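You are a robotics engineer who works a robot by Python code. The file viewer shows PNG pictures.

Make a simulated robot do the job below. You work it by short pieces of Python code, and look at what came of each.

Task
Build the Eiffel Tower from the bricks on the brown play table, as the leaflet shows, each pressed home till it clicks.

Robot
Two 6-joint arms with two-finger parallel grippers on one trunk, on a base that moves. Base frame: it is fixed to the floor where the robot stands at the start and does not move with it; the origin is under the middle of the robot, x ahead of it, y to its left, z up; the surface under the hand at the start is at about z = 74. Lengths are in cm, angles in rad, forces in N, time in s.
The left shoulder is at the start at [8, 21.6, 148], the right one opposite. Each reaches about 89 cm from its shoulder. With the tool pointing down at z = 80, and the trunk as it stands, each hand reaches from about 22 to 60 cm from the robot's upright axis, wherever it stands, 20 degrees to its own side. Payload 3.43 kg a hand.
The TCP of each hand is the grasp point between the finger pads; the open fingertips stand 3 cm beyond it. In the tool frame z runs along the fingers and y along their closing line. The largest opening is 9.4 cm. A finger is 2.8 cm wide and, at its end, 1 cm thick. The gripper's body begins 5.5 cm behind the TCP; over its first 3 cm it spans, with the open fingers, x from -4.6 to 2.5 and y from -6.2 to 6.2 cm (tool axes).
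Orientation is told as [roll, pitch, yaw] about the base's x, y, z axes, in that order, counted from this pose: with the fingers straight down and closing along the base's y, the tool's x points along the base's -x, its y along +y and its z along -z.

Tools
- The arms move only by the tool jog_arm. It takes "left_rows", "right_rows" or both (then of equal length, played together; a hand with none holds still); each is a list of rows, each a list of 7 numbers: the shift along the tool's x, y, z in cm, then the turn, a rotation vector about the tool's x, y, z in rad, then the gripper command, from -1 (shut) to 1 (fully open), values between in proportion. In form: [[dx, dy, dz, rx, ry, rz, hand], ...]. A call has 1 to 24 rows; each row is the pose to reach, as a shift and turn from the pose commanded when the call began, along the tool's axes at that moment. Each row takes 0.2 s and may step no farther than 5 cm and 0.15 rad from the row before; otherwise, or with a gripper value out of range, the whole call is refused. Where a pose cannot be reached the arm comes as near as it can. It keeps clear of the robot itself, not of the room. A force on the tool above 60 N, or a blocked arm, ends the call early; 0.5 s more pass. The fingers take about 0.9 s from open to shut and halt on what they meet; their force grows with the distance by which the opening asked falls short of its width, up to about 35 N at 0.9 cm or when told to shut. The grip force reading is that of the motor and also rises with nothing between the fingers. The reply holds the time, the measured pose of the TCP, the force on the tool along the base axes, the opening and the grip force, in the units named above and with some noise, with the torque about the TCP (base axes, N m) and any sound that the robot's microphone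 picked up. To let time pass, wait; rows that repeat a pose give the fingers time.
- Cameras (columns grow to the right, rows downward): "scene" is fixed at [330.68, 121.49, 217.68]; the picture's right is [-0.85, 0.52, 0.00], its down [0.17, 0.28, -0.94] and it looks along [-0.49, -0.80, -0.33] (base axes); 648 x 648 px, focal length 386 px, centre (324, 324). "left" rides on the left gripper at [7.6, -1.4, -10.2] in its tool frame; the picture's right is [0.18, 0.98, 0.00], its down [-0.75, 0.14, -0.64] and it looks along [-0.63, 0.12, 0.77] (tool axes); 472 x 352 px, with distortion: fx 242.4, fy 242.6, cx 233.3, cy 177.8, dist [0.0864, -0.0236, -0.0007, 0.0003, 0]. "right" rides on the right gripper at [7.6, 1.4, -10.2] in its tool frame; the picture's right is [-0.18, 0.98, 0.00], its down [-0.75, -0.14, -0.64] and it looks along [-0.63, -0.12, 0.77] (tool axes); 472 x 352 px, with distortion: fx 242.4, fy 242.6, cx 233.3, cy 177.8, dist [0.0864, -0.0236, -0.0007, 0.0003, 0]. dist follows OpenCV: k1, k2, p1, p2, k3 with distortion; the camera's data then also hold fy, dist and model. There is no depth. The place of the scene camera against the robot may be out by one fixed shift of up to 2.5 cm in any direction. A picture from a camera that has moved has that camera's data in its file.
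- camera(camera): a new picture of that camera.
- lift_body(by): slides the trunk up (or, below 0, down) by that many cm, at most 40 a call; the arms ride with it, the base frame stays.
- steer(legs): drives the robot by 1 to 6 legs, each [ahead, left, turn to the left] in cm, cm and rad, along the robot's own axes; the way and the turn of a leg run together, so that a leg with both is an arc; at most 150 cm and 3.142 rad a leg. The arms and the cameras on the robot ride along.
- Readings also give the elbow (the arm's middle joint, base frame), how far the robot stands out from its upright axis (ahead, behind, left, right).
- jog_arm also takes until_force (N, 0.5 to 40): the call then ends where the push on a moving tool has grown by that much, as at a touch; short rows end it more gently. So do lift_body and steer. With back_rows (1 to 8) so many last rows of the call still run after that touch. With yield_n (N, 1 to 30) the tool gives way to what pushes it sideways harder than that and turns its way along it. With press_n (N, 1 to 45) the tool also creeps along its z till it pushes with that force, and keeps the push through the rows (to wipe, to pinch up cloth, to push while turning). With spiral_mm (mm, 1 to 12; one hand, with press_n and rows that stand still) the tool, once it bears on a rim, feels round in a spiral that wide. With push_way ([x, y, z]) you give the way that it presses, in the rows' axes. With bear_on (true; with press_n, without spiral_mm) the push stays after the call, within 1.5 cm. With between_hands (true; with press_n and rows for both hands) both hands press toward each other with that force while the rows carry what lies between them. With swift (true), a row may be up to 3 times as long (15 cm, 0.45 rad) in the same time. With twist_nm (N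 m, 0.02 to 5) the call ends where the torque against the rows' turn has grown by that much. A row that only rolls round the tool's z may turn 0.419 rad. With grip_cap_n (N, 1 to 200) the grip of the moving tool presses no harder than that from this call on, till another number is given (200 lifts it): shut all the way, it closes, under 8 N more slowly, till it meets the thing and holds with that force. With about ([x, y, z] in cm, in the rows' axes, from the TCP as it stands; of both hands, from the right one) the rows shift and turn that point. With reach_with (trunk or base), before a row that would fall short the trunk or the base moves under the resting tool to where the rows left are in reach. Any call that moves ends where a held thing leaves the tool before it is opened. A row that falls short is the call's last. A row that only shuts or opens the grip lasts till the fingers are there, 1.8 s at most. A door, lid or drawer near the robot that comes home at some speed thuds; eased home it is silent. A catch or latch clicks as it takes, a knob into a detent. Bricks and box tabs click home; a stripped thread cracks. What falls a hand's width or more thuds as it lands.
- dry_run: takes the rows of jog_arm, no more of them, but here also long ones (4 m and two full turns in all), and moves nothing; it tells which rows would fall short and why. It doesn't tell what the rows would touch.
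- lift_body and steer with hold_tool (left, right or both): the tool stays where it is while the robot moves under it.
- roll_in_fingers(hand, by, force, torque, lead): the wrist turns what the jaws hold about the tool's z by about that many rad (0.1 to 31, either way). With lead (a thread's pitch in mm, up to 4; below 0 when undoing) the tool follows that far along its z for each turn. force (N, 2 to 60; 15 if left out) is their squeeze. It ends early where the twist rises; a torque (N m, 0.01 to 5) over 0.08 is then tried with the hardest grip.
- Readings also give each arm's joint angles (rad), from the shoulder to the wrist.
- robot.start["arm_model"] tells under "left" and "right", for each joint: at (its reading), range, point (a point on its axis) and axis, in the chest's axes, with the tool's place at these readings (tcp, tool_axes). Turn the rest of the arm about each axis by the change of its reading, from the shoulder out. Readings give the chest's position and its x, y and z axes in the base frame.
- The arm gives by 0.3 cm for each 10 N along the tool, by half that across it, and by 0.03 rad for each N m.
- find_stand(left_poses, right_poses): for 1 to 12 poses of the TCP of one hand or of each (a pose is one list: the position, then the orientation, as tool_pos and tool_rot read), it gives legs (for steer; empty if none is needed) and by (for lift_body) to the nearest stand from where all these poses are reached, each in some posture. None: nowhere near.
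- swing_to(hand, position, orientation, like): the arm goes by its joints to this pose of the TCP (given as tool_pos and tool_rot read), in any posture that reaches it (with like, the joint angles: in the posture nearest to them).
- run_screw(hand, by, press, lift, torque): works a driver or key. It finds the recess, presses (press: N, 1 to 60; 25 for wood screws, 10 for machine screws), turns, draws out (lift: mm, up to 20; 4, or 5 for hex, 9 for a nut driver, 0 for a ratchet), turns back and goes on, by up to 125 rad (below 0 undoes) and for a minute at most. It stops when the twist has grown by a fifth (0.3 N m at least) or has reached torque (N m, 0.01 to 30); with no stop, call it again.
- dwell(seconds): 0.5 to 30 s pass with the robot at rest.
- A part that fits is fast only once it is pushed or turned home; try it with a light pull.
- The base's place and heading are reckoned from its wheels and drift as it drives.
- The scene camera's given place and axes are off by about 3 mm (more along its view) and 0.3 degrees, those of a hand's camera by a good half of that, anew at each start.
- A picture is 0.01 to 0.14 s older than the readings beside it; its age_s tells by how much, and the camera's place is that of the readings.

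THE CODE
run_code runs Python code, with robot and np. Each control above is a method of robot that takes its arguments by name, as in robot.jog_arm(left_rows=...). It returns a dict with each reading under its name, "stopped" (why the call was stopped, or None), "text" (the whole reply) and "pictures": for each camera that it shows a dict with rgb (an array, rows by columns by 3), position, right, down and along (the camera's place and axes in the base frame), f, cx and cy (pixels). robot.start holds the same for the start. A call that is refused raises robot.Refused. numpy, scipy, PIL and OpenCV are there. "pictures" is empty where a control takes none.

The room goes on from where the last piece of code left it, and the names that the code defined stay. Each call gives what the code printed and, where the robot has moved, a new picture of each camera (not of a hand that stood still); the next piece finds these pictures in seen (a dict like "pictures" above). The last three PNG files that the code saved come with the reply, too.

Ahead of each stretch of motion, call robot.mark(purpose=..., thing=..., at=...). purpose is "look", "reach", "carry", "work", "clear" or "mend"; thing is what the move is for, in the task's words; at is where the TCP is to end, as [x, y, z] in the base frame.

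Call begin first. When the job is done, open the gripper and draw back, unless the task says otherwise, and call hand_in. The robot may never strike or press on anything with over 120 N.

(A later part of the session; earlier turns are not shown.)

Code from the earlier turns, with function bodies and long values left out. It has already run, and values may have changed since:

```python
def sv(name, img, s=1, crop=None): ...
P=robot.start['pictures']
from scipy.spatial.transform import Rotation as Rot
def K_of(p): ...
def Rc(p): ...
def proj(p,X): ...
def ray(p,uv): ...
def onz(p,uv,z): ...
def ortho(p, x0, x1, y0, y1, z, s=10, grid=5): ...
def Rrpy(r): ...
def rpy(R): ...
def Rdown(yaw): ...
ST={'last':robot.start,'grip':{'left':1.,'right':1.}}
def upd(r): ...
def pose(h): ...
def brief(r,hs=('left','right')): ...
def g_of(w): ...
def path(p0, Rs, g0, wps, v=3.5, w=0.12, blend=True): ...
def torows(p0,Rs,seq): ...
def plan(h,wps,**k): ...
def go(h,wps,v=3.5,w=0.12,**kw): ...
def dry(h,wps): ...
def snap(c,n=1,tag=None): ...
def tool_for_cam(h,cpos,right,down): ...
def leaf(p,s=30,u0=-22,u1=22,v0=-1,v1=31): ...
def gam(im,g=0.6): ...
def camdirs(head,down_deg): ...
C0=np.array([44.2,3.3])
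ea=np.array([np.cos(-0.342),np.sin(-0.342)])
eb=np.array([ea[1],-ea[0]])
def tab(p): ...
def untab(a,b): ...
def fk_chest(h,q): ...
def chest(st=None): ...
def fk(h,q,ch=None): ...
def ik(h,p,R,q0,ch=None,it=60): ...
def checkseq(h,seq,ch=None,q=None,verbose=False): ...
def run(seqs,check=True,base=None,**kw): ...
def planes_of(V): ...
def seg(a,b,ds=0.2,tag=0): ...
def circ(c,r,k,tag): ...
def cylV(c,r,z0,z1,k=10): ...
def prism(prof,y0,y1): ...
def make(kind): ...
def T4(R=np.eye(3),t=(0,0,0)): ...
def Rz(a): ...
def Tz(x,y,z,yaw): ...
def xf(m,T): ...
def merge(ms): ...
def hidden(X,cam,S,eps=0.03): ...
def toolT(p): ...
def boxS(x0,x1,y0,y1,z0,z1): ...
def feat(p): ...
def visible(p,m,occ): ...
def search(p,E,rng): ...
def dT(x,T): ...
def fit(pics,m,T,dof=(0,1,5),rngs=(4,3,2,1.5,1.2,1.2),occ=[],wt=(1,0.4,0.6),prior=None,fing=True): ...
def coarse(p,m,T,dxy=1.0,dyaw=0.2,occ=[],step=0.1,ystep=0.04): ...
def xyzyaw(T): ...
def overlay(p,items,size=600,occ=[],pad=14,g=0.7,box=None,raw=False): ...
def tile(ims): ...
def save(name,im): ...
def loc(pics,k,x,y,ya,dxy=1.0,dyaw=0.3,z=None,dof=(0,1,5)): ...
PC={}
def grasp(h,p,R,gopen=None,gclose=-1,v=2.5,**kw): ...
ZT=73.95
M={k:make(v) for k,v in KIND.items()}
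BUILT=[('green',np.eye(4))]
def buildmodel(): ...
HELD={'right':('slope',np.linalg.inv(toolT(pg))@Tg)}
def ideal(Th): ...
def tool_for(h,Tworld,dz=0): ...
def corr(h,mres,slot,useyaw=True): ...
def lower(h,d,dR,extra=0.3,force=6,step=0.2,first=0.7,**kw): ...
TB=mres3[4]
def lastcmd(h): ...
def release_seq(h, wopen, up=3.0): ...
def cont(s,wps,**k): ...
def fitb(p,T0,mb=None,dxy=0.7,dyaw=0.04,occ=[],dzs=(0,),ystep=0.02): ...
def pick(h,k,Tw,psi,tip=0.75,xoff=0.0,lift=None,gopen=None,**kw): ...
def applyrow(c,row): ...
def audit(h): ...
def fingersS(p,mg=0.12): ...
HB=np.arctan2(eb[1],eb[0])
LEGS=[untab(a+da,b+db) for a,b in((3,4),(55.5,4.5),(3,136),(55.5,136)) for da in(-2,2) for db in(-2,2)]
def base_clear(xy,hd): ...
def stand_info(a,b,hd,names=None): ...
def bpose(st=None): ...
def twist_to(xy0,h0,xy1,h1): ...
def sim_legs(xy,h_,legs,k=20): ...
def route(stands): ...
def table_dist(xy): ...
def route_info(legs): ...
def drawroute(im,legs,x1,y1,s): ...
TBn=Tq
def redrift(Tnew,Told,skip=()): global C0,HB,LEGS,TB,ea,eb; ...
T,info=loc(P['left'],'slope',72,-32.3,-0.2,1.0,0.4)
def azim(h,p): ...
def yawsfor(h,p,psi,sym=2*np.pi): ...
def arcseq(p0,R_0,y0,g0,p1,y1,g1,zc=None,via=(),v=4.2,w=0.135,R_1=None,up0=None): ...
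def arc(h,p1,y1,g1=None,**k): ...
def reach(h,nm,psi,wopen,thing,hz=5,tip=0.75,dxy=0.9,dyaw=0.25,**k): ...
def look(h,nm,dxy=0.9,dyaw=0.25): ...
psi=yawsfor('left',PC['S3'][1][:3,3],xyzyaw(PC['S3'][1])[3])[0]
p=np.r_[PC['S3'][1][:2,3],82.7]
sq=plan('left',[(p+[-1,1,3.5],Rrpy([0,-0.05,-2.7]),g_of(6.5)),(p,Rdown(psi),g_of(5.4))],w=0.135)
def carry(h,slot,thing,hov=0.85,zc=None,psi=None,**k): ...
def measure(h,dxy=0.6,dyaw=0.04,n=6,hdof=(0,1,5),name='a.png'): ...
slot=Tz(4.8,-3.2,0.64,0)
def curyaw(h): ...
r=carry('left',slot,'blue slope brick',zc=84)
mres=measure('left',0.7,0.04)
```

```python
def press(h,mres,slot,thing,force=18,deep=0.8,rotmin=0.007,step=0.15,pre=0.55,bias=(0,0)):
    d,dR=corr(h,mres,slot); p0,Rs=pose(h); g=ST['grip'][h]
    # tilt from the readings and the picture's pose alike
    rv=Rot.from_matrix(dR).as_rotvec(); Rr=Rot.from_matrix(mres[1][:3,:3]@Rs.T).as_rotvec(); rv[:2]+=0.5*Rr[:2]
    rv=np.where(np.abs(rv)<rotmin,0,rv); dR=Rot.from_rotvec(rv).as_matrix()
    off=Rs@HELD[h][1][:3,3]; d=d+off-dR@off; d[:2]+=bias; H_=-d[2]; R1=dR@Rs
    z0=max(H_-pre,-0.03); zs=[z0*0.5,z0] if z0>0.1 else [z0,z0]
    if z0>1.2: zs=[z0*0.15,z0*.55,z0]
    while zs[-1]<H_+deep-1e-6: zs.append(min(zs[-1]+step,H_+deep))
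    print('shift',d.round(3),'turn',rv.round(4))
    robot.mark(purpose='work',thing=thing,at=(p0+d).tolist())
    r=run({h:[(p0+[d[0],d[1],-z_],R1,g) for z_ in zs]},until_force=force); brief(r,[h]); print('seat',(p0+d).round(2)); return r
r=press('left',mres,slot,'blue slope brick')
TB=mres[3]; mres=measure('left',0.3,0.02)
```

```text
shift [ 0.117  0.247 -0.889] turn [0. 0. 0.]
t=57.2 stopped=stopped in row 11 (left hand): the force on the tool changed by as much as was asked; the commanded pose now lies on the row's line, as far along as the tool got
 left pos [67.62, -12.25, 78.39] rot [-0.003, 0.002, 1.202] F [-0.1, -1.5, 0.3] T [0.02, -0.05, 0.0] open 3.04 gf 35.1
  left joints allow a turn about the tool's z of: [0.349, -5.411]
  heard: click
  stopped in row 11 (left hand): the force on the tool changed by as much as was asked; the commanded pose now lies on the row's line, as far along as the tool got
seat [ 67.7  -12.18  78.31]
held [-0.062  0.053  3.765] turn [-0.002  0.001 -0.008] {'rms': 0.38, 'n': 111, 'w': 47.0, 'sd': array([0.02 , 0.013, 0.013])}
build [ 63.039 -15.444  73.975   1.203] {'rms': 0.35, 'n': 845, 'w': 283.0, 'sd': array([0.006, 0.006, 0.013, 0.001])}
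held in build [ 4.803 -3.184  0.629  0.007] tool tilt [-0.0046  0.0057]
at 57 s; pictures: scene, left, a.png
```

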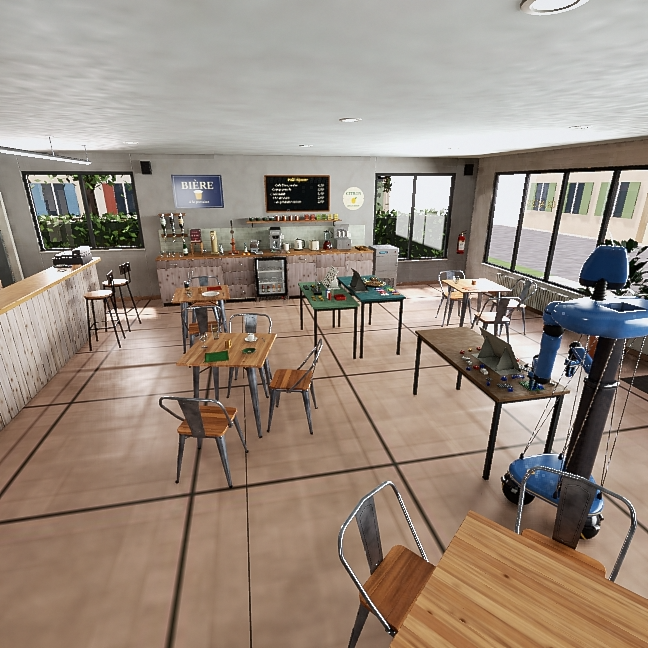

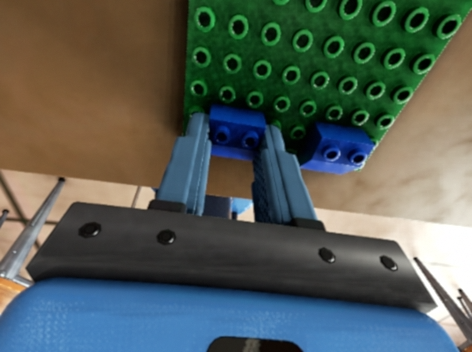

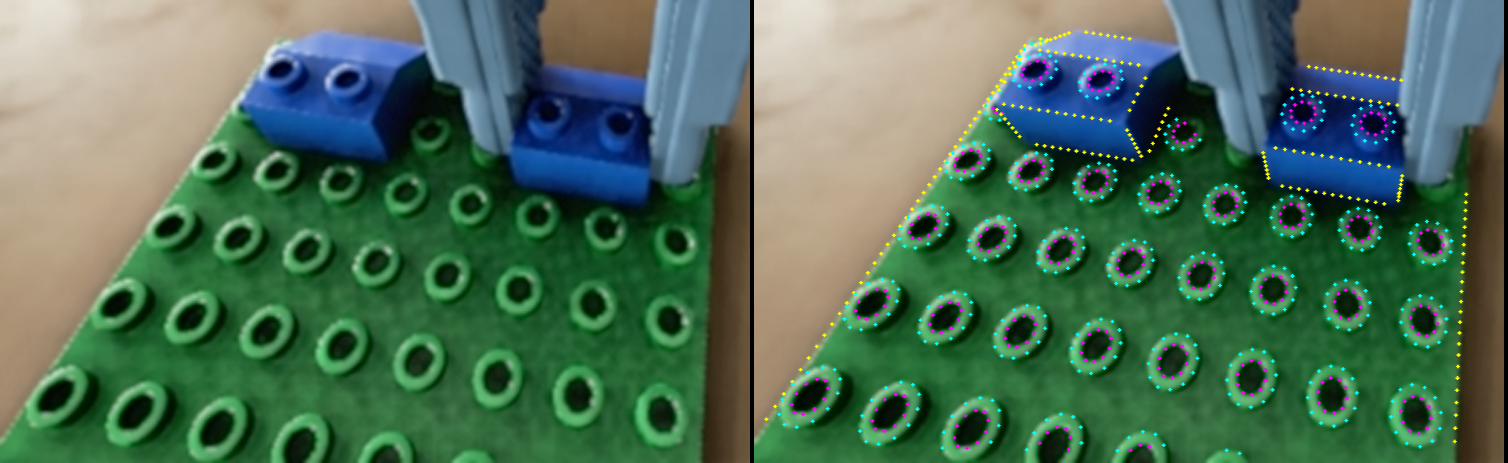

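```python
from scipy.spatial import cKDTree
def easel_tree():
    pts=[]
    for b in np.arange(30.8,73.1,1):
        for s in np.arange(0,30.1,1): pts.append((17.1+s*.5,b,74.3+s*.866))
        for a in np.arange(17,36.6,1): pts.append((a,b,74.3))
    for b in(40.5,63):
        for s in np.arange(0,25,1):
            for f in np.linspace(0,1,12): pts.append(((17.1+s*.5)*(1-f)+36*f,b,(74.3+s*.866)*(1-f)+74.3*f))
    return cKDTree(pts)
ETREE=easel_tree()
def handpts(h,w):
    S=[(x,y,z,0) for x in(-4.6,-1,2.5) for y in(-6.5,-3,0,3,6.5) for z in(-5.5,-9,-13)]
    S+=[(x,s*(w/2+t),z,0) for x in(-1.4,1.4) for s in(-1,1) for z,t in((3,1),(1,2),(-2,2.4))]
    S+=[(7.6,1.4 if h=='right' else -1.4,-10.8,3),(5,0,-13,3),(0,0,-16,4.2),(0,0,-20.5,4.5)]
    return np.array(S)
def easel_clear(h,seq):
    q=np.array(ST['last'][h+'_joint angles']); best=(99,None)
    for i,(p,R,g) in enumerate(seq):
        q,er,mar=ik(h,p,R,q); pts=fk(h,q)[2]; S=handpts(h,(g+1)*4.7)
        X=np.r_[S[:,:3]@R.T+p,[pts[5]+(pts[3]-pts[5])*t for t in np.linspace(0,1,9)]]; rad=np.r_[S[:,3],np.full(9,4.5)]
        Y=np.c_[(X[:,:2]-C0)@ea,(X[:,:2]-C0)@eb,X[:,2]]; d=ETREE.query(Y)[0]-rad
        if d.min()<best[0]: best=(round(float(d.min()),1),i,int(d.argmin()))
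    return best
def runsafe(h,sq,base=None,minclear=1.5,**kw):
    ck=checkseq(h,sq)[:2]; ec=easel_clear(h,sq); print('rows',len(sq),'ik',round(ck[0],2),ck[1],'easel',ec)
    if ck[0]>0.3 or ec[0]<minclear: raise RuntimeError('path not safe')
    return run({h:sq},base=base,**kw)
def release(h,wopen,thing,slot=None,mres=None):
    global TB
    if slot is not None: BUILT.append((HELD[h][0],slot))
    if mres is not None: TB=Tz(*xyzyaw(mres[3])[:2],ZT,xyzyaw(mres[3])[3])
    pm,Rm=pose(h); Fz=ST['last'][h+'_force'][2]; g=ST['grip'][h]; go_=g_of(wopen)
    b=(pm-[0,0,Fz*0.04 if Fz>2 else 0],Rm)
    s=([(pm,Rm,g)] if Fz>2 else [])+[(pm,Rm,go_)]
    robot.mark(purpose='clear',thing=thing,at=pm.tolist())
    r=run({h:s},base={h:b}); brief(r,[h]); return r
def reach(h,nm,psi,wopen,thing,hz=5,tip=0.75,dxy=0.9,dyaw=0.25,xoff=0,**k):
    kind,T=PC[nm]; p=np.r_[T[:2,3],ZT+3+tip+hz]+Rdown(psi)[:,0]*xoff
    sq=arc(h,p,psi,g_of(wopen),**k)
    robot.mark(purpose='reach',thing=thing,at=(p-[0,0,hz]).tolist())
    r=runsafe(h,sq); brief(r,[h]); return look(h,nm,dxy,dyaw)
def carry(h,slot,thing,hov=0.85,zc=None,psi=None,**k):
    hp,hR=tool_for(h,TB@slot,hov); y1=yawsfor(h,hp,rpy(hR)[2])[0] if psi is None else psi
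    sq=arc(h,hp,y1,zc=zc,**k); print('yaw',curyaw(h),y1)
    robot.mark(purpose='carry',thing=thing,at=(hp-[0,0,hov]).tolist())
    r=runsafe(h,sq); brief(r,[h]); return r
def yawopts(h,nm,add=0,sym=np.pi): return yawsfor(h,PC[nm][1][:3,3],xyzyaw(PC[nm][1])[3]+add,sym)
release('left',4.3,'blue slope brick',slot,mres)
print(yawopts('left','S2'))
pk=reach('left','S2',yawopts('left','S2')[0],5.4,'blue slope brick',zc=83.5)
```

```text
t=58.1 stopped=None
 left pos [67.65, -12.22, 78.36] rot [-0.003, 0.0, 1.202] F [1.1, -0.3, -0.2] T [-0.01, -0.03, -0.03] open 4.33 gf 0.1
  left_mean force: [0.01, -0.07, 0.68]
  right_mean force: [-0.03, -0.02, 0.23]
  left joints allow a turn about the tool's z of: [0.349, -5.411]
[np.float64(-3.317753093485352), np.float64(-0.1761604398955589)]
rows 15 ik 0.0 [1.2  1.21 0.86 2.86 0.2  0.48] easel (3.5, 12, 14)
t=61.6 stopped=None
 left pos [71.79, -33.24, 82.71] rot [0.0, -0.005, 2.963] F [0.6, 0.1, -0.8] T [0.0, 0.01, -0.01] open 5.45 gf 0.0
  left joints allow a turn about the tool's z of: [1.745, -4.014]
S2 [ 71.373 -32.925  73.95   -0.219] {'rms': 0.33, 'n': 148, 'w': 69.0, 'sd': array([0.014, 0.013, 0.011])} moved [-0.38  0.39  0.   -0.04]
at 62 s; pictures: scene, left, a.png
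```

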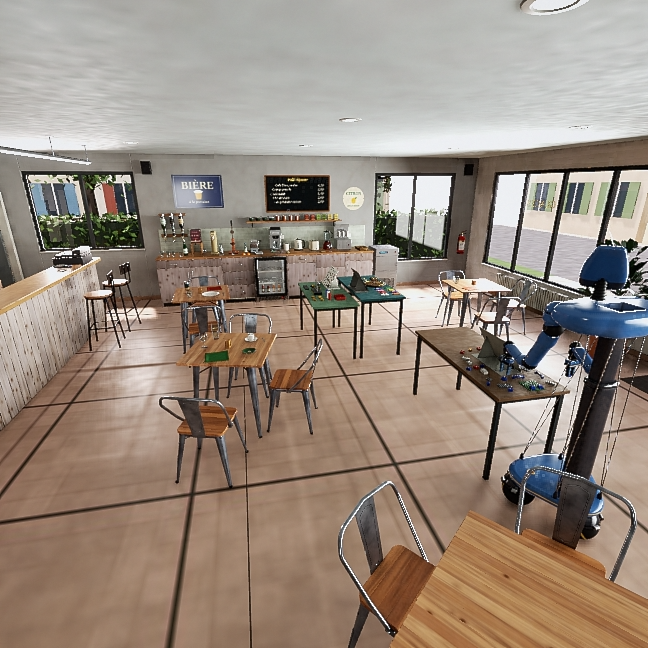

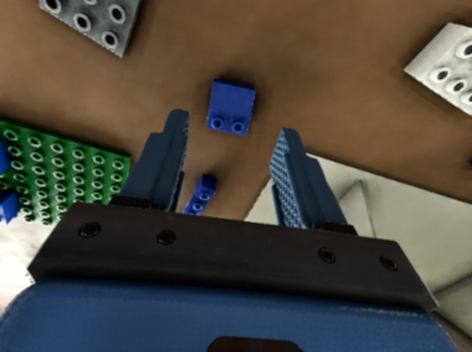

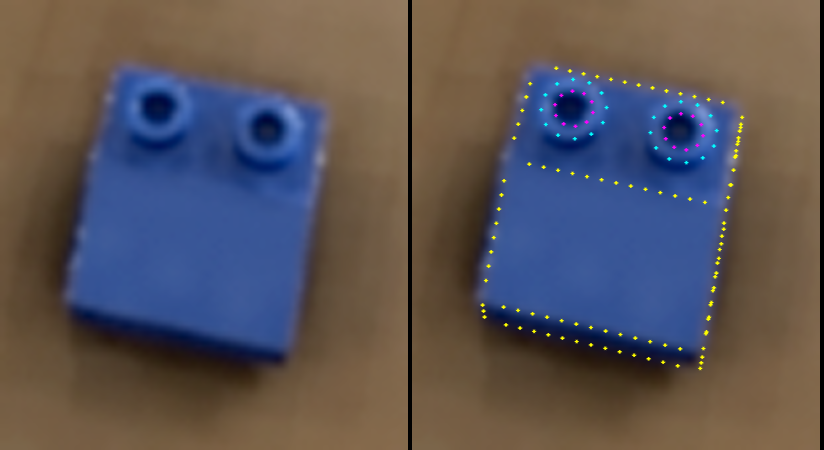

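```python
YC={'left':0.053,'right':-0.055}
def pick(h,nm,psi=None,tip=0.75,xoff=0.0,gopen=None,**kw):
    k,Tw=PC[nm]; ya=xyzyaw(Tw)[3]
    if psi is None: psi=ya+np.pi/2*np.round((curyaw(h)-ya)/(np.pi/2))
    R=Rdown(psi); p=Tw[:3,3]+[0,0,3+tip]+R[:,0]*xoff
    r=grasp(h,p,R,gopen=gopen,**kw); brief(r,[h])
    pg=snap(h,5,'gripped'); Tt=toolT(pg)
    Th=ideal(np.linalg.inv(T4(R,p))@Tw); Th[1,3]=YC[h]
    T0=Tt@Th; T0=Tz(*T0[:2,3],Tw[2,3],xyzyaw(T0)[3])
    T0=coarse(pg,M[k],T0,0.35,0.0,step=0.05)
    Tg,info=fit(pg,M[k],T0,rngs=(2,1.5,1.2,1.2)); Tg2,i2=fit(pg,M[k],Tg,dof=(0,1,2,5),rngs=(2,1.5,1.2,1.2))
    Th=np.linalg.inv(Tt)@Tg; HELD[h]=(k,Th)
    print('in hand',Th[:3,3].round(3),'turn',Rot.from_matrix(Th[:3,:3]@ideal(Th)[:3,:3].T).as_rotvec().round(3),info,'\n z free',(np.linalg.inv(Tt)@Tg2)[:3,3].round(3),i2)
    save('b.png',overlay(pg,[(M[k],Tg)],450,raw=True,pad=25))
    return pg
pg=pick('left','S2')
slot=Tz(-4.8,3.2,0.64,np.pi)
r=carry('left',slot,'blue slope brick',zc=83.5,via=[untab(27,17)])
mres=measure('left',0.7,0.04)
```

```text
t=63.6 stopped=None
 left pos [71.23, -32.99, 77.69] rot [-0.001, 0.005, 2.922] F [1.0, 0.1, 0.2] T [-0.01, -0.01, 0.02] open 3.02 gf 34.9
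  left_mean force: [-0.13, -0.01, -0.11]
  right_mean force: [-0.14, 0.04, 0.32]
  left joints allow a turn about the tool's z of: [1.745, -4.189]
in hand [ 0.175 -0.021  3.538] turn [-0.005 -0.008  0.   ] {'rms': 0.39, 'n': 105, 'w': 39.0, 'sd': array([0.012, 0.023, 0.012])} 
 z free [0.229 0.005 3.415] {'rms': 0.33, 'n': 105, 'w': 43.0, 'sd': array([0.042, 0.021, 0.079, 0.012])}
yaw -3.361185307179586 -5.080342495240822
rows 16 ik 0.0 [1.21 1.5  1.09 2.86 0.29 0.48] easel (2.3, 2, 14)
t=67.3 stopped=None
 left pos [58.48, -18.65, 79.0] rot [0.004, 0.0, 1.206] F [0.2, -0.6, 0.7] T [-0.01, 0.02, 0.01] open 3.02 gf 35.3
  left joints allow a turn about the tool's z of: [0.349, -5.411]
held [0.168 0.037 3.538] turn [-0.005 -0.008 -0.008] {'rms': 0.34, 'n': 105, 'w': 46.0, 'sd': array([0.018, 0.012, 0.011])}
build [ 62.961 -15.469  74.018   1.203] {'rms': 0.33, 'n': 613, 'w': 231.0, 'sd': array([0.013, 0.009, 0.021, 0.001])}
held in build [-4.724  2.989  1.431 -3.131] tool tilt [0.0022 0.0022]
at 67 s; pictures: scene, left, b.png, a.png
```

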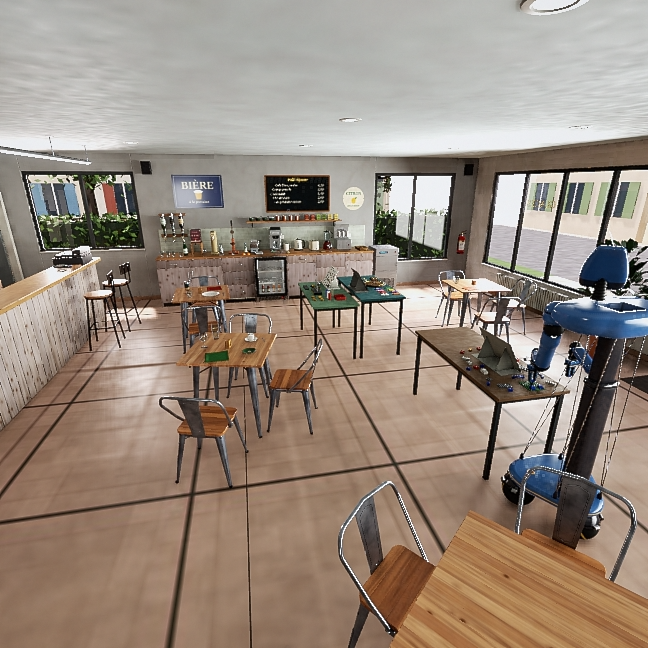

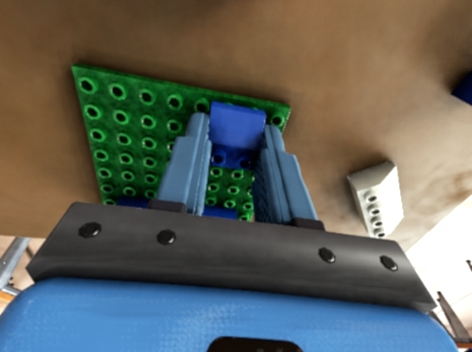

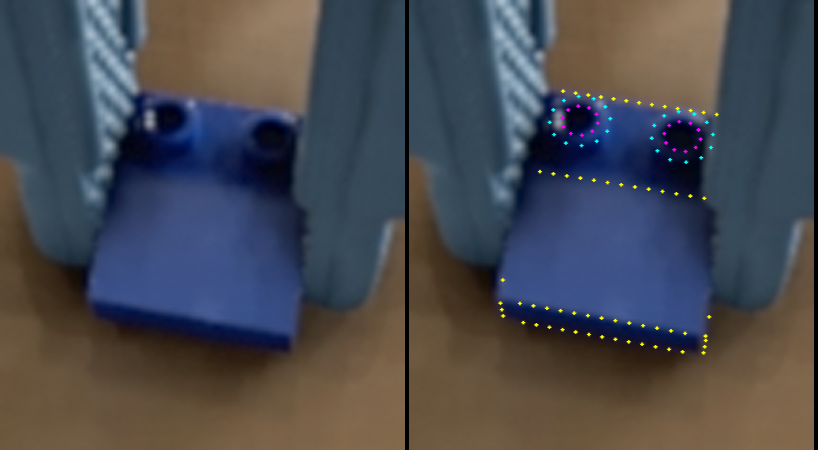

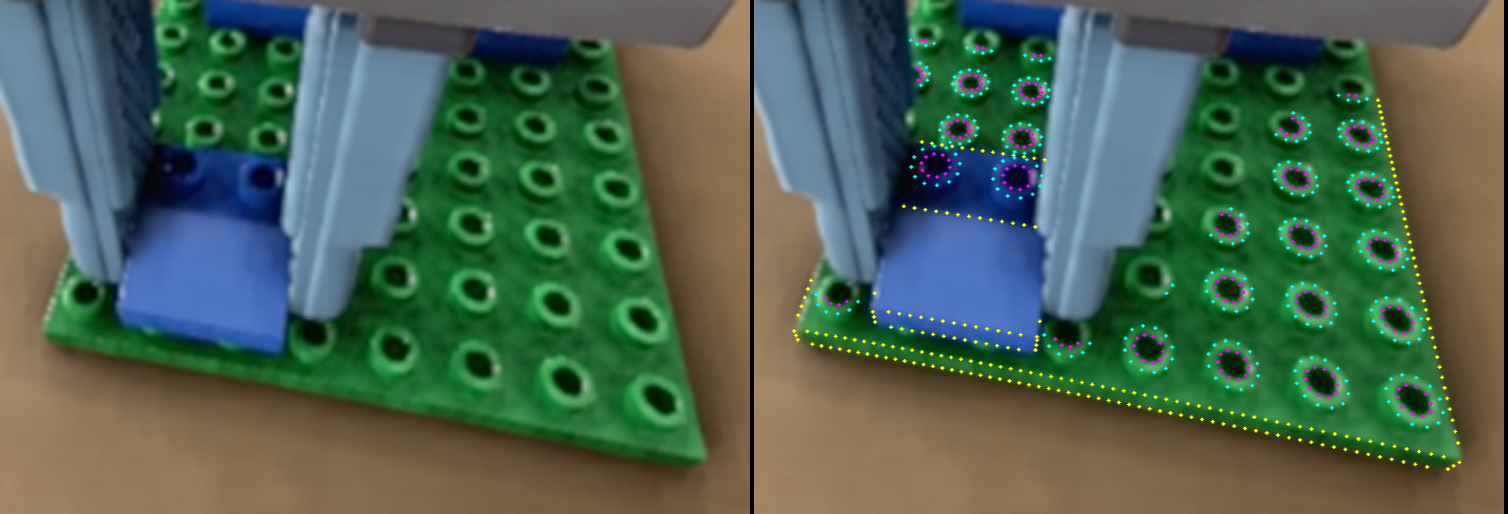

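```python
r=press('left',mres,slot,'blue slope brick')
TB=mres[3]; mres=measure('left',0.3,0.02)
```

```text
shift [-0.224  0.005 -0.791] turn [0. 0. 0.]
t=70.2 stopped=stopped in row 11 (left hand): the force on the tool changed by as much as was asked; the commanded pose now lies on the row's line, as far along as the tool got
 left pos [58.11, -18.56, 78.27] rot [0.004, 0.002, 1.206] F [0.0, 1.0, 1.0] T [-0.02, 0.0, -0.02] open 3.02 gf 35.0
  left joints allow a turn about the tool's z of: [0.349, -5.411]
  heard: click
  stopped in row 11 (left hand): the force on the tool changed by as much as was asked; the commanded pose now lies on the row's line, as far along as the tool got
seat [ 58.26 -18.64  78.21]
held [0.172 0.034 3.538] turn [-0.005 -0.008 -0.007] {'rms': 0.37, 'n': 105, 'w': 43.0, 'sd': array([0.019, 0.013, 0.012])}
build [ 62.783 -15.593  73.94    1.201] {'rms': 0.33, 'n': 587, 'w': 222.0, 'sd': array([0.014, 0.009, 0.021, 0.001])}
held in build [-4.8    3.183  0.642 -3.13 ] tool tilt [0.0032 0.0033]
at 70 s; pictures: scene, left, a.png
```

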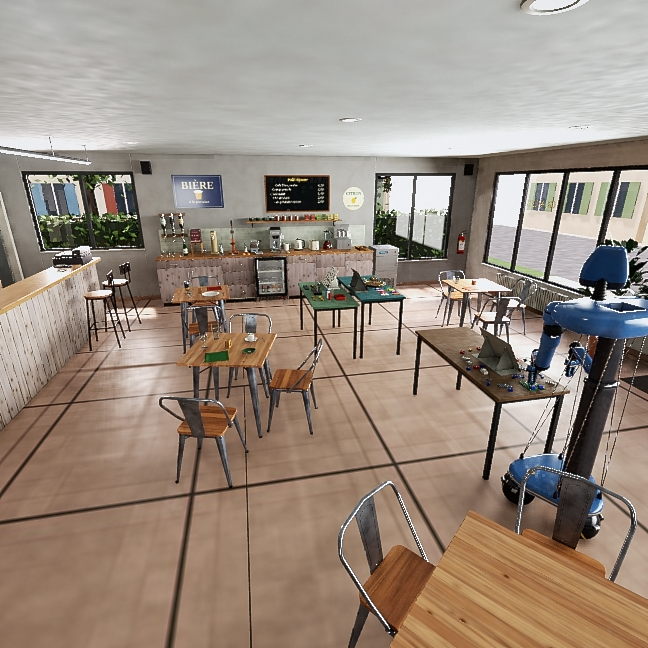

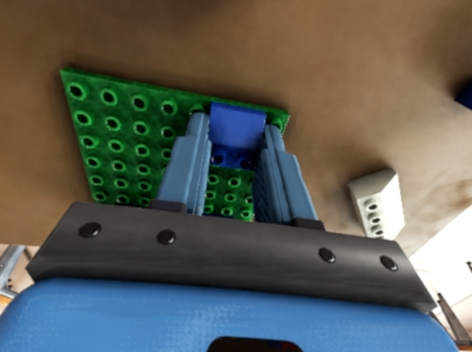

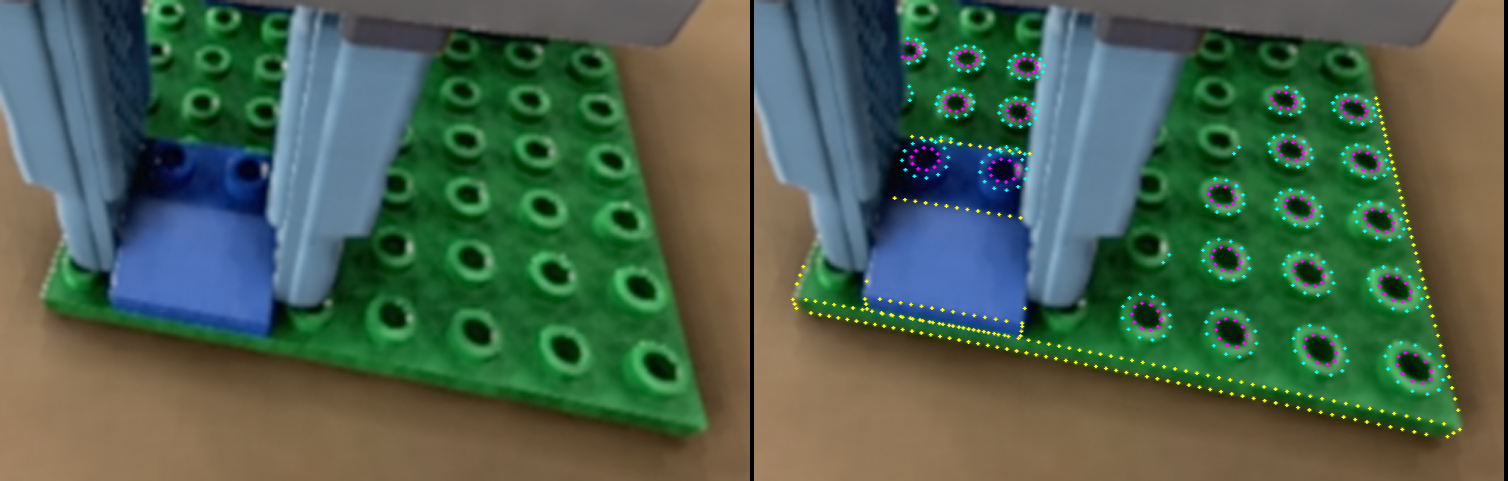

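```python
release('left',4.3,'blue slope brick',slot,mres)
nm=['build','S4','B1','B2','B3','A1','G1','G2','W2','WS1','R1']
for a,b,dh in((28,-27,-25),(28,-27,-30),(29,-26,-35),(28,-25,-35),(30,-26,-40)): stand_info(a,b,HB+np.radians(dh),nm)
print(yawopts('left','S4'))
tg=np.r_[untab(50,30),84]
sq=arc('left',tg,-3.2,g_of(5.4),zc=84,via=[untab(40,18)])
robot.mark(purpose='reach',thing='blue slope brick',at=[*PC['S4'][1][:2,3],77.7])
r=runsafe('left',sq); brief(r,['left'])
pl=snap('left',4,'toS4')
```

```text
t=71.1 stopped=None
 left pos [58.28, -18.53, 77.96] rot [0.004, 0.002, 1.206] F [0.0, 0.5, 0.1] T [-0.01, -0.03, -0.02] open 4.33 gf 0.0
  left_mean force: [0.23, -0.3, 0.99]
  right_mean force: [0.32, -0.12, 0.29]
  left joints allow a turn about the tool's z of: [0.349, -5.411]
stand 28 -27 -25 clear 3.1
   {'build': ([36.0, 13.0], 29, 44), 'S4': ([54.0, 56.0], 58, 90), 'B1': ([24.0, 30.0], 18, 54), 'B2': ([31.0, 44.0], 32, 70), 'B3': ([62.0, 45.0], 59, 85), 'A1': ([55.0, 3.0], 51, 53), 'G1': ([66.0, 11.0], 59, 67), 'G2': ([32.0, 32.0], 26, 59), 'W2': ([52.0, 44.0], 49, 79), 'WS1': ([42.0, -3.0], 42, 39), 'R1': ([58.0, 50.0], 58, 87)}
stand 28 -27 -30 clear 3.9
   {'build': ([35.0, 16.0], 27, 46), 'S4': ([49.0, 60.0], 57, 92), 'B1': ([21.0, 32.0], 17, 55), 'B2': ([27.0, 47.0], 31, 71), 'B3': ([58.0, 50.0], 57, 87), 'A1': ([54.0, 7.0], 49, 55), 'G1': ([65.0, 17.0], 57, 69), 'G2': ([29.0, 35.0], 25, 60), 'W2': ([48.0, 48.0], 48, 80), 'WS1': ([42.0, 1.0], 40, 41), 'R1': ([54.0, 54.0], 56, 89)}
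stand 29 -26 -35 clear 3.6
   {'build': ([33.0, 17.0], 25, 46), 'S4': ([44.0, 63.0], 55, 92), 'B1': ([18.0, 32.0], 15, 55), 'B2': ([22.0, 47.0], 30, 71), 'B3': ([53.0, 53.0], 55, 87), 'A1': ([53.0, 11.0], 47, 56), 'G1': ([63.0, 21.0], 55, 70), 'G2': ([26.0, 36.0], 23, 60), 'W2': ([43.0, 51.0], 46, 81), 'WS1': ([42.0, 3.0], 39, 42), 'R1': ([49.0, 58.0], 54, 89)}
stand 28 -25 -35 clear 4.2
   {'build': ([31.0, 18.0], 24, 46), 'S4': ([42.0, 63.0], 54, 91), 'B1': ([17.0, 33.0], 14, 55), 'B2': ([21.0, 48.0], 29, 71), 'B3': ([52.0, 54.0], 54, 87), 'A1': ([52.0, 11.0], 45, 55), 'G1': ([62.0, 21.0], 54, 69), 'G2': ([24.0, 36.0], 22, 60), 'W2': ([42.0, 51.0], 45, 80), 'WS1': ([41.0, 4.0], 37, 41), 'R1': ([47.0, 58.0], 53, 89)}
stand 30 -26 -40 clear 4.2
   {'build': ([32.0, 19.0], 24, 47), 'S4': ([39.0, 66.0], 54, 93), 'B1': ([16.0, 33.0], 14, 55), 'B2': ([19.0, 48.0], 29, 71), 'B3': ([49.0, 57.0], 54, 88), 'A1': ([53.0, 15.0], 45, 58), 'G1': ([62.0, 26.0], 54, 72), 'G2': ([23.0, 37.0], 22, 61), 'W2': ([39.0, 54.0], 45, 82), 'WS1': ([42.0, 6.0], 37, 44), 'R1': ([44.0, 61.0], 53, 90)}
[np.float64(-2.741283315828163), np.float64(0.40030933776163025)]
rows 16 ik 0.0 [1.21 1.4  1.   2.86 0.23 0.48] easel (5.1, 2, 57)
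t=74.8 stopped=None
 left pos [80.24, -42.62, 84.34] rot [-0.002, 0.004, 3.082] F [-0.6, -0.2, 0.6] T [0.01, 0.0, 0.0] open 5.35 gf 0.0
  left joints allow a turn about the tool's z of: [1.745, -4.189]
at 75 s; pictures: scene, left
```

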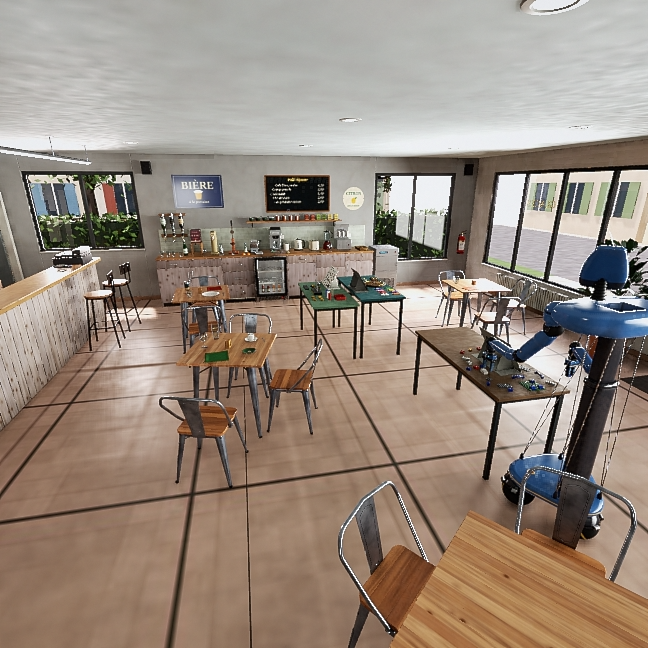

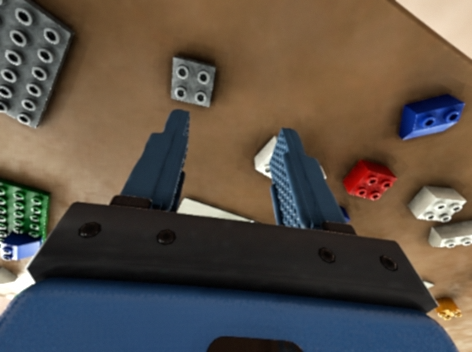

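```python
print(base_clear(*bpose()),tab(bpose()[0]))
for st_ in([(27.5,-26.5,HB-np.radians(31))],[(27,-27,HB-np.radians(32))]): route_info(route(st_))
stand_info(27.5,-26.5,HB-np.radians(31),nm)
legs=route([(27.5,-26.5,HB-np.radians(31))])
r=upd(robot.steer(legs=legs,hold_tool='left')); brief(r); print(r['robot x, y, heading'],tab(r['robot x, y, heading'][:2]),np.degrees(r['robot x, y, heading'][2]-HB),r['chest position'],r['stands out'])
pl=snap('left',4,'E2 left')
for nm_ in('S4','R1','P22','G2'): look('left',nm_,1.2,0.2)
```

```text
9.343237186177976 [ 28.98480673 -32.34111808]
legs [[6.11, 0.07, -0.56]] base-leg clear 3.3 axis-table 25.0
  left z 84 [[48.0, 31.0], [39.0, 35.0], [30.0, 37.0], [20.0, 38.0], [12.0, 38.0]]
  right z 87 [[-0.0, 3.0], [-5.0, 1.0], [-9.0, -3.0], [-13.0, -7.0], [-16.0, -11.0]]
  axis [[29.0, -32.0], [29.0, -31.0], [29.0, -29.0], [28.0, -28.0], [27.0, -26.0]]
legs [[5.76, -0.5, -0.58]] base-leg clear 3.9 axis-table 25.5
  left z 84 [[48.0, 31.0], [39.0, 35.0], [29.0, 37.0], [19.0, 37.0], [11.0, 37.0]]
  right z 87 [[-0.0, 3.0], [-5.0, 0.0], [-10.0, -4.0], [-14.0, -8.0], [-17.0, -12.0]]
  axis [[29.0, -32.0], [29.0, -31.0], [28.0, -29.0], [28.0, -28.0], [27.0, -27.0]]
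stand 27.5 -26.5 -31 clear 4.2
   {'build': ([34.0, 16.0], 26, 46), 'S4': ([48.0, 61.0], 56, 92), 'B1': ([20.0, 33.0], 16, 56), 'B2': ([25.0, 47.0], 31, 71), 'B3': ([56.0, 51.0], 56, 87), 'A1': ([54.0, 9.0], 47, 55), 'G1': ([64.0, 18.0], 56, 69), 'G2': ([28.0, 35.0], 24, 60), 'W2': ([46.0, 49.0], 47, 81), 'WS1': ([42.0, 2.0], 39, 41), 'R1': ([52.0, 56.0], 56, 89)}
t=79.7 stopped=None
 left pos [80.07, -42.63, 84.25] rot [0.003, 0.004, 3.078] F [-0.4, 0.5, -0.2] T [0.01, 0.01, 0.0] open 5.35 gf 0.0
 right pos [32.7, 18.25, 86.59] rot [-0.005, 0.0, -2.358] F [0.1, -1.0, -0.2] T [0.03, 0.01, -0.02] open 3.04 gf 35.1
[77.93, 17.85, -2.454] [ 27.21168455 -25.89030901] -30.524997043818537 [77.94, 17.91, 135.78] [41.9, 40.5, 54.5, 35.8]
S4 [ 79.716 -59.087  73.95   -2.761] {'rms': 0.38, 'n': 152, 'w': 70.0, 'sd': array([0.014, 0.019, 0.011])} moved [ 0.02  0.25  0.   -0.02]
R1 [ 72.919 -57.262  73.95   -0.212] {'rms': 0.4, 'n': 165, 'w': 61.0, 'sd': array([0.02 , 0.023, 0.014])} moved [-0.02  0.31  0.   -0.  ]
P22 [ 80.54  -39.055  73.95   -0.104] {'rms': 0.38, 'n': 176, 'w': 64.0, 'sd': array([0.016, 0.013, 0.011])} moved [ 0.04  0.33  0.   -0.03]
G2 [ 80.016 -26.067  73.95    0.997] {'rms': 0.41, 'n': 355, 'w': 106.0, 'sd': array([0.011, 0.01 , 0.003])} moved [0.04 0.33 0.   0.  ]
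at 80 s; pictures: scene, right, a.png
```

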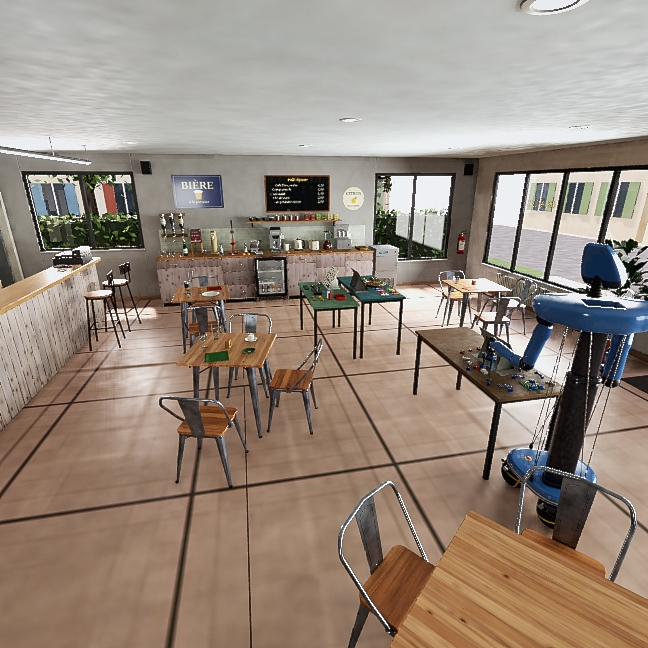

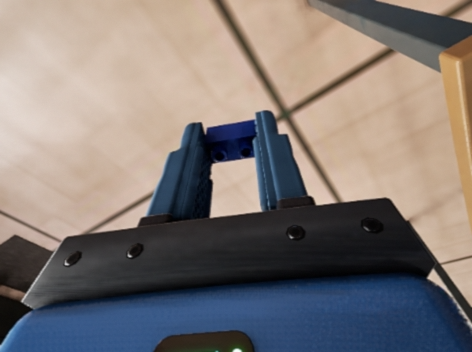

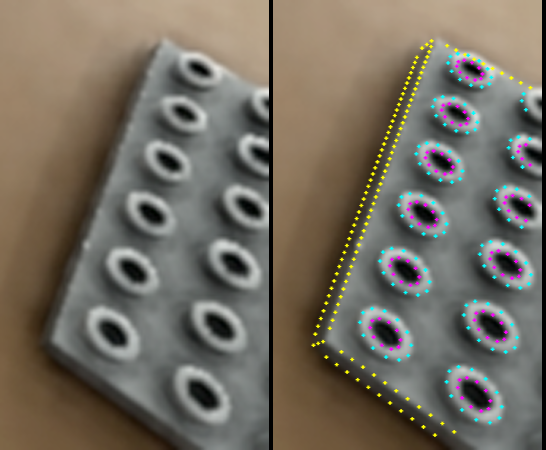

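```python
pk=reach('left','S4',yawopts('left','S4')[0],5.4,'blue slope brick',hz=4.5)
print(dry('left',[(np.r_[PC['S4'][1][:2,3],77.7],pose('left')[1],0)]))
```

```text
rows 6 ik 0.0 [1.08 1.3  0.85 2.86 0.19 1.55] easel (12.8, 0, 2)
t=81.5 stopped=None
 left pos [79.78, -58.82, 82.31] rot [-0.003, -0.002, -2.759] F [-0.2, -0.9, 0.3] T [0.02, 0.0, 0.0] open 5.35 gf 0.0
  left joints allow a turn about the tool's z of: [1.92, -4.014]
S4 [ 79.817 -59.212  73.95   -2.737] {'rms': 0.37, 'n': 153, 'w': 70.0, 'sd': array([0.012, 0.013, 0.01 ])} moved [ 0.1  -0.13  0.    0.02]
every row is in reach
at 81 s; pictures: scene, left, a.png
```

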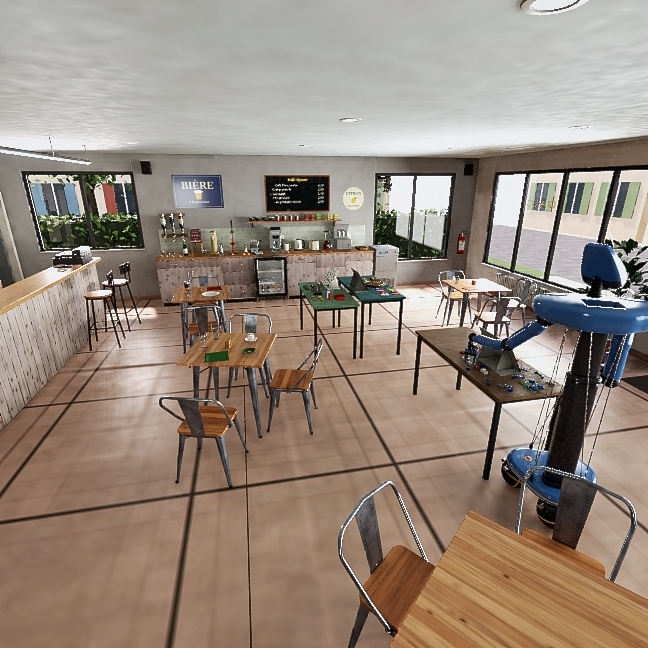

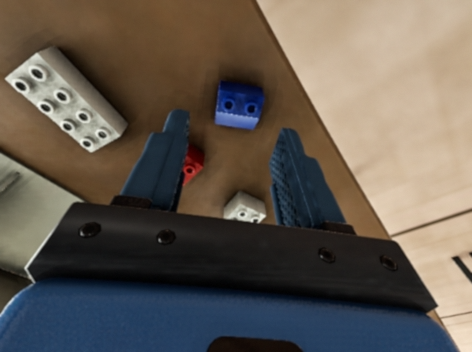

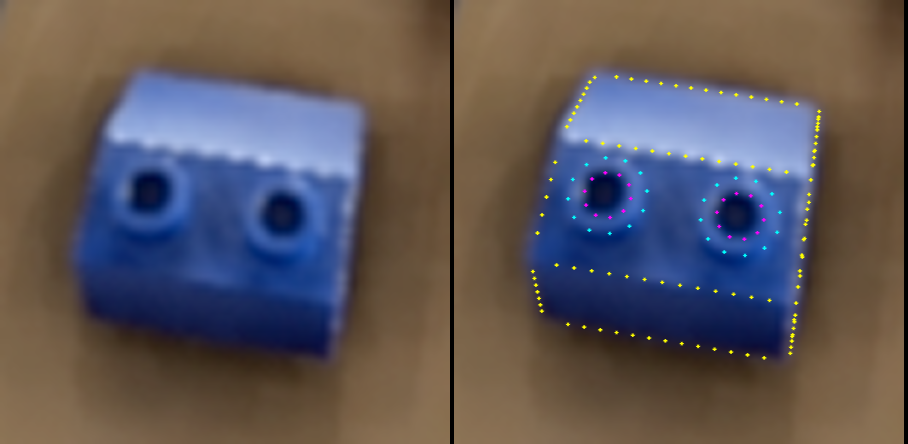

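```python
pg=pick('left','S4')
TB=dT(np.array([0.1,0.15,0,0,0,0]),TB)
slot=Tz(-4.8,-3.2,0.64,np.pi)
r=carry('left',slot,'blue slope brick',zc=83.5,via=[untab(43,24)])
mres=measure('left',0.7,0.04)
```

```text
t=83.4 stopped=None
 left pos [79.71, -59.15, 77.57] rot [0.001, 0.004, -2.739] F [0.4, 0.6, 0.1] T [0.03, -0.01, 0.01] open 3.09 gf 35.1
  left_mean force: [-0.16, -0.25, -0.08]
  right_mean force: [-0.23, -0.01, -0.12]
  left joints allow a turn about the tool's z of: [1.92, -4.014]
in hand [0.004 0.024 3.551] turn [-0.002 -0.005 -0.008] {'rms': 0.45, 'n': 110, 'w': 36.0, 'sd': array([0.014, 0.022, 0.015])} 
 z free [ 1.190e-01 -3.000e-03  3.323e+00] {'rms': 0.32, 'n': 110, 'w': 49.0, 'sd': array([0.037, 0.034, 0.079, 0.014])}
yaw -2.739 -1.9401092811753378
rows 13 ik 0.0 [1.08 0.92 0.53 2.86 0.18 1.94] easel (5.8, 7, 2)
t=86.5 stopped=None
 left pos [64.24, -21.27, 79.06] rot [-0.001, -0.004, -1.942] F [0.3, -0.8, -1.0] T [-0.02, 0.0, 0.01] open 3.09 gf 34.7
  left joints allow a turn about the tool's z of: [3.491, -2.443]
held [-0.007  0.034  3.551] turn [-0.002 -0.005 -0.007] {'rms': 0.41, 'n': 110, 'w': 43.0, 'sd': array([0.02 , 0.014, 0.014])}
build [ 62.686 -15.672  73.874   1.2  ] {'rms': 0.32, 'n': 756, 'w': 275.0, 'sd': array([0.006, 0.005, 0.013, 0.001])}
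held in build [-4.597 -3.417  1.453 -3.134] tool tilt [-0.003  -0.0016]
at 86 s; pictures: scene, left, b.png, a.png
```

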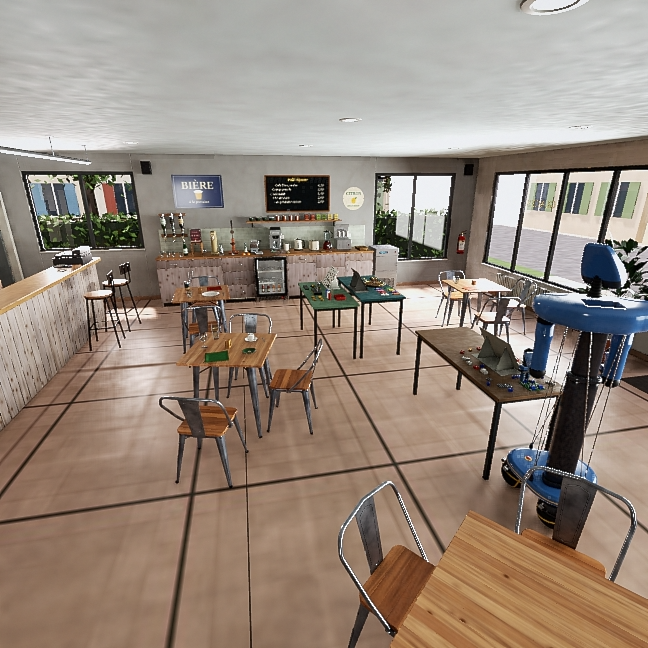

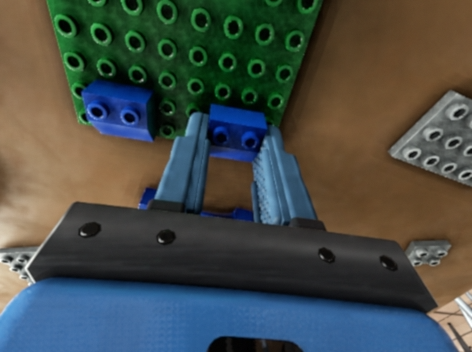

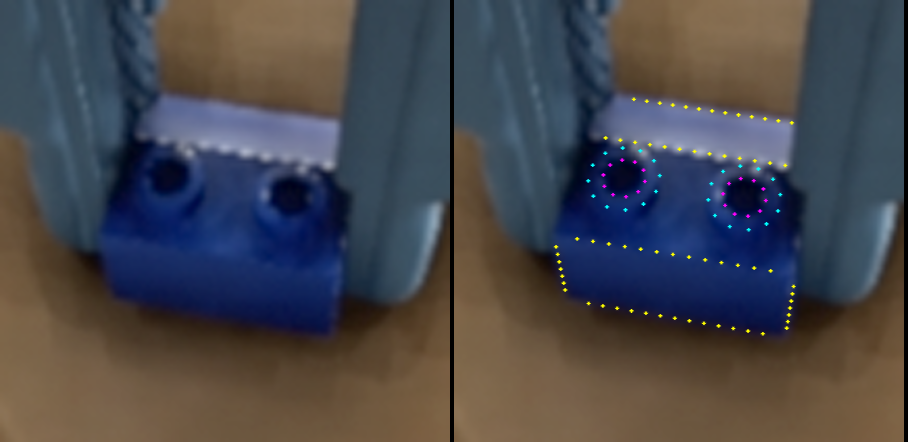

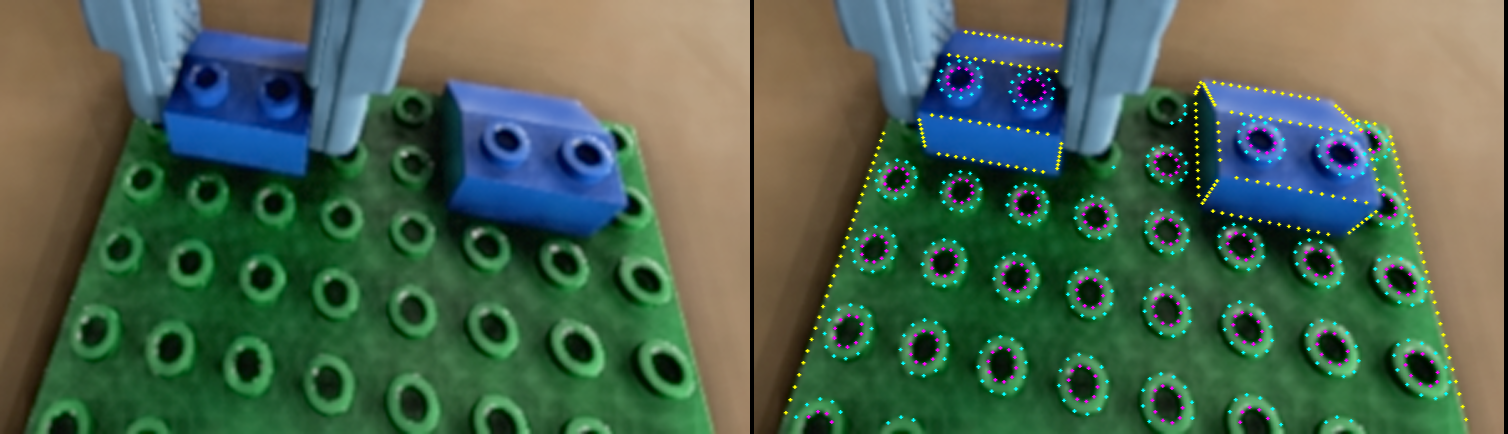

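```python
r=press('left',mres,slot,'blue slope brick')
TB=mres[3]; mres=measure('left',0.3,0.02)
```

```text
shift [-0.275 -0.111 -0.813] turn [0. 0. 0.]
t=88.9 stopped=stopped in row 9 (left hand): the force on the tool changed by as much as was asked; the commanded pose now lies on the row's line, as far along as the tool got
 left pos [63.86, -21.54, 78.49] rot [0.001, -0.004, -1.942] F [-1.0, -0.8, 1.1] T [0.01, 0.01, -0.01] open 3.09 gf 35.0
  left joints allow a turn about the tool's z of: [3.491, -2.443]
  stopped in row 9 (left hand): the force on the tool changed by as much as was asked; the commanded pose now lies on the row's line, as far along as the tool got
seat [ 63.96 -21.38  78.25]
held [-3.000e-03  2.900e-02  3.551e+00] turn [-0.002 -0.005 -0.008] {'rms': 0.41, 'n': 110, 'w': 43.0, 'sd': array([0.02 , 0.013, 0.014])}
build [ 62.65  -15.747  73.951   1.198] {'rms': 0.31, 'n': 731, 'w': 275.0, 'sd': array([0.006, 0.005, 0.012, 0.001])}
held in build [-4.867 -3.137  0.987 -3.133] tool tilt [-0.002  -0.0016]
at 89 s; pictures: scene, left, a.png
```

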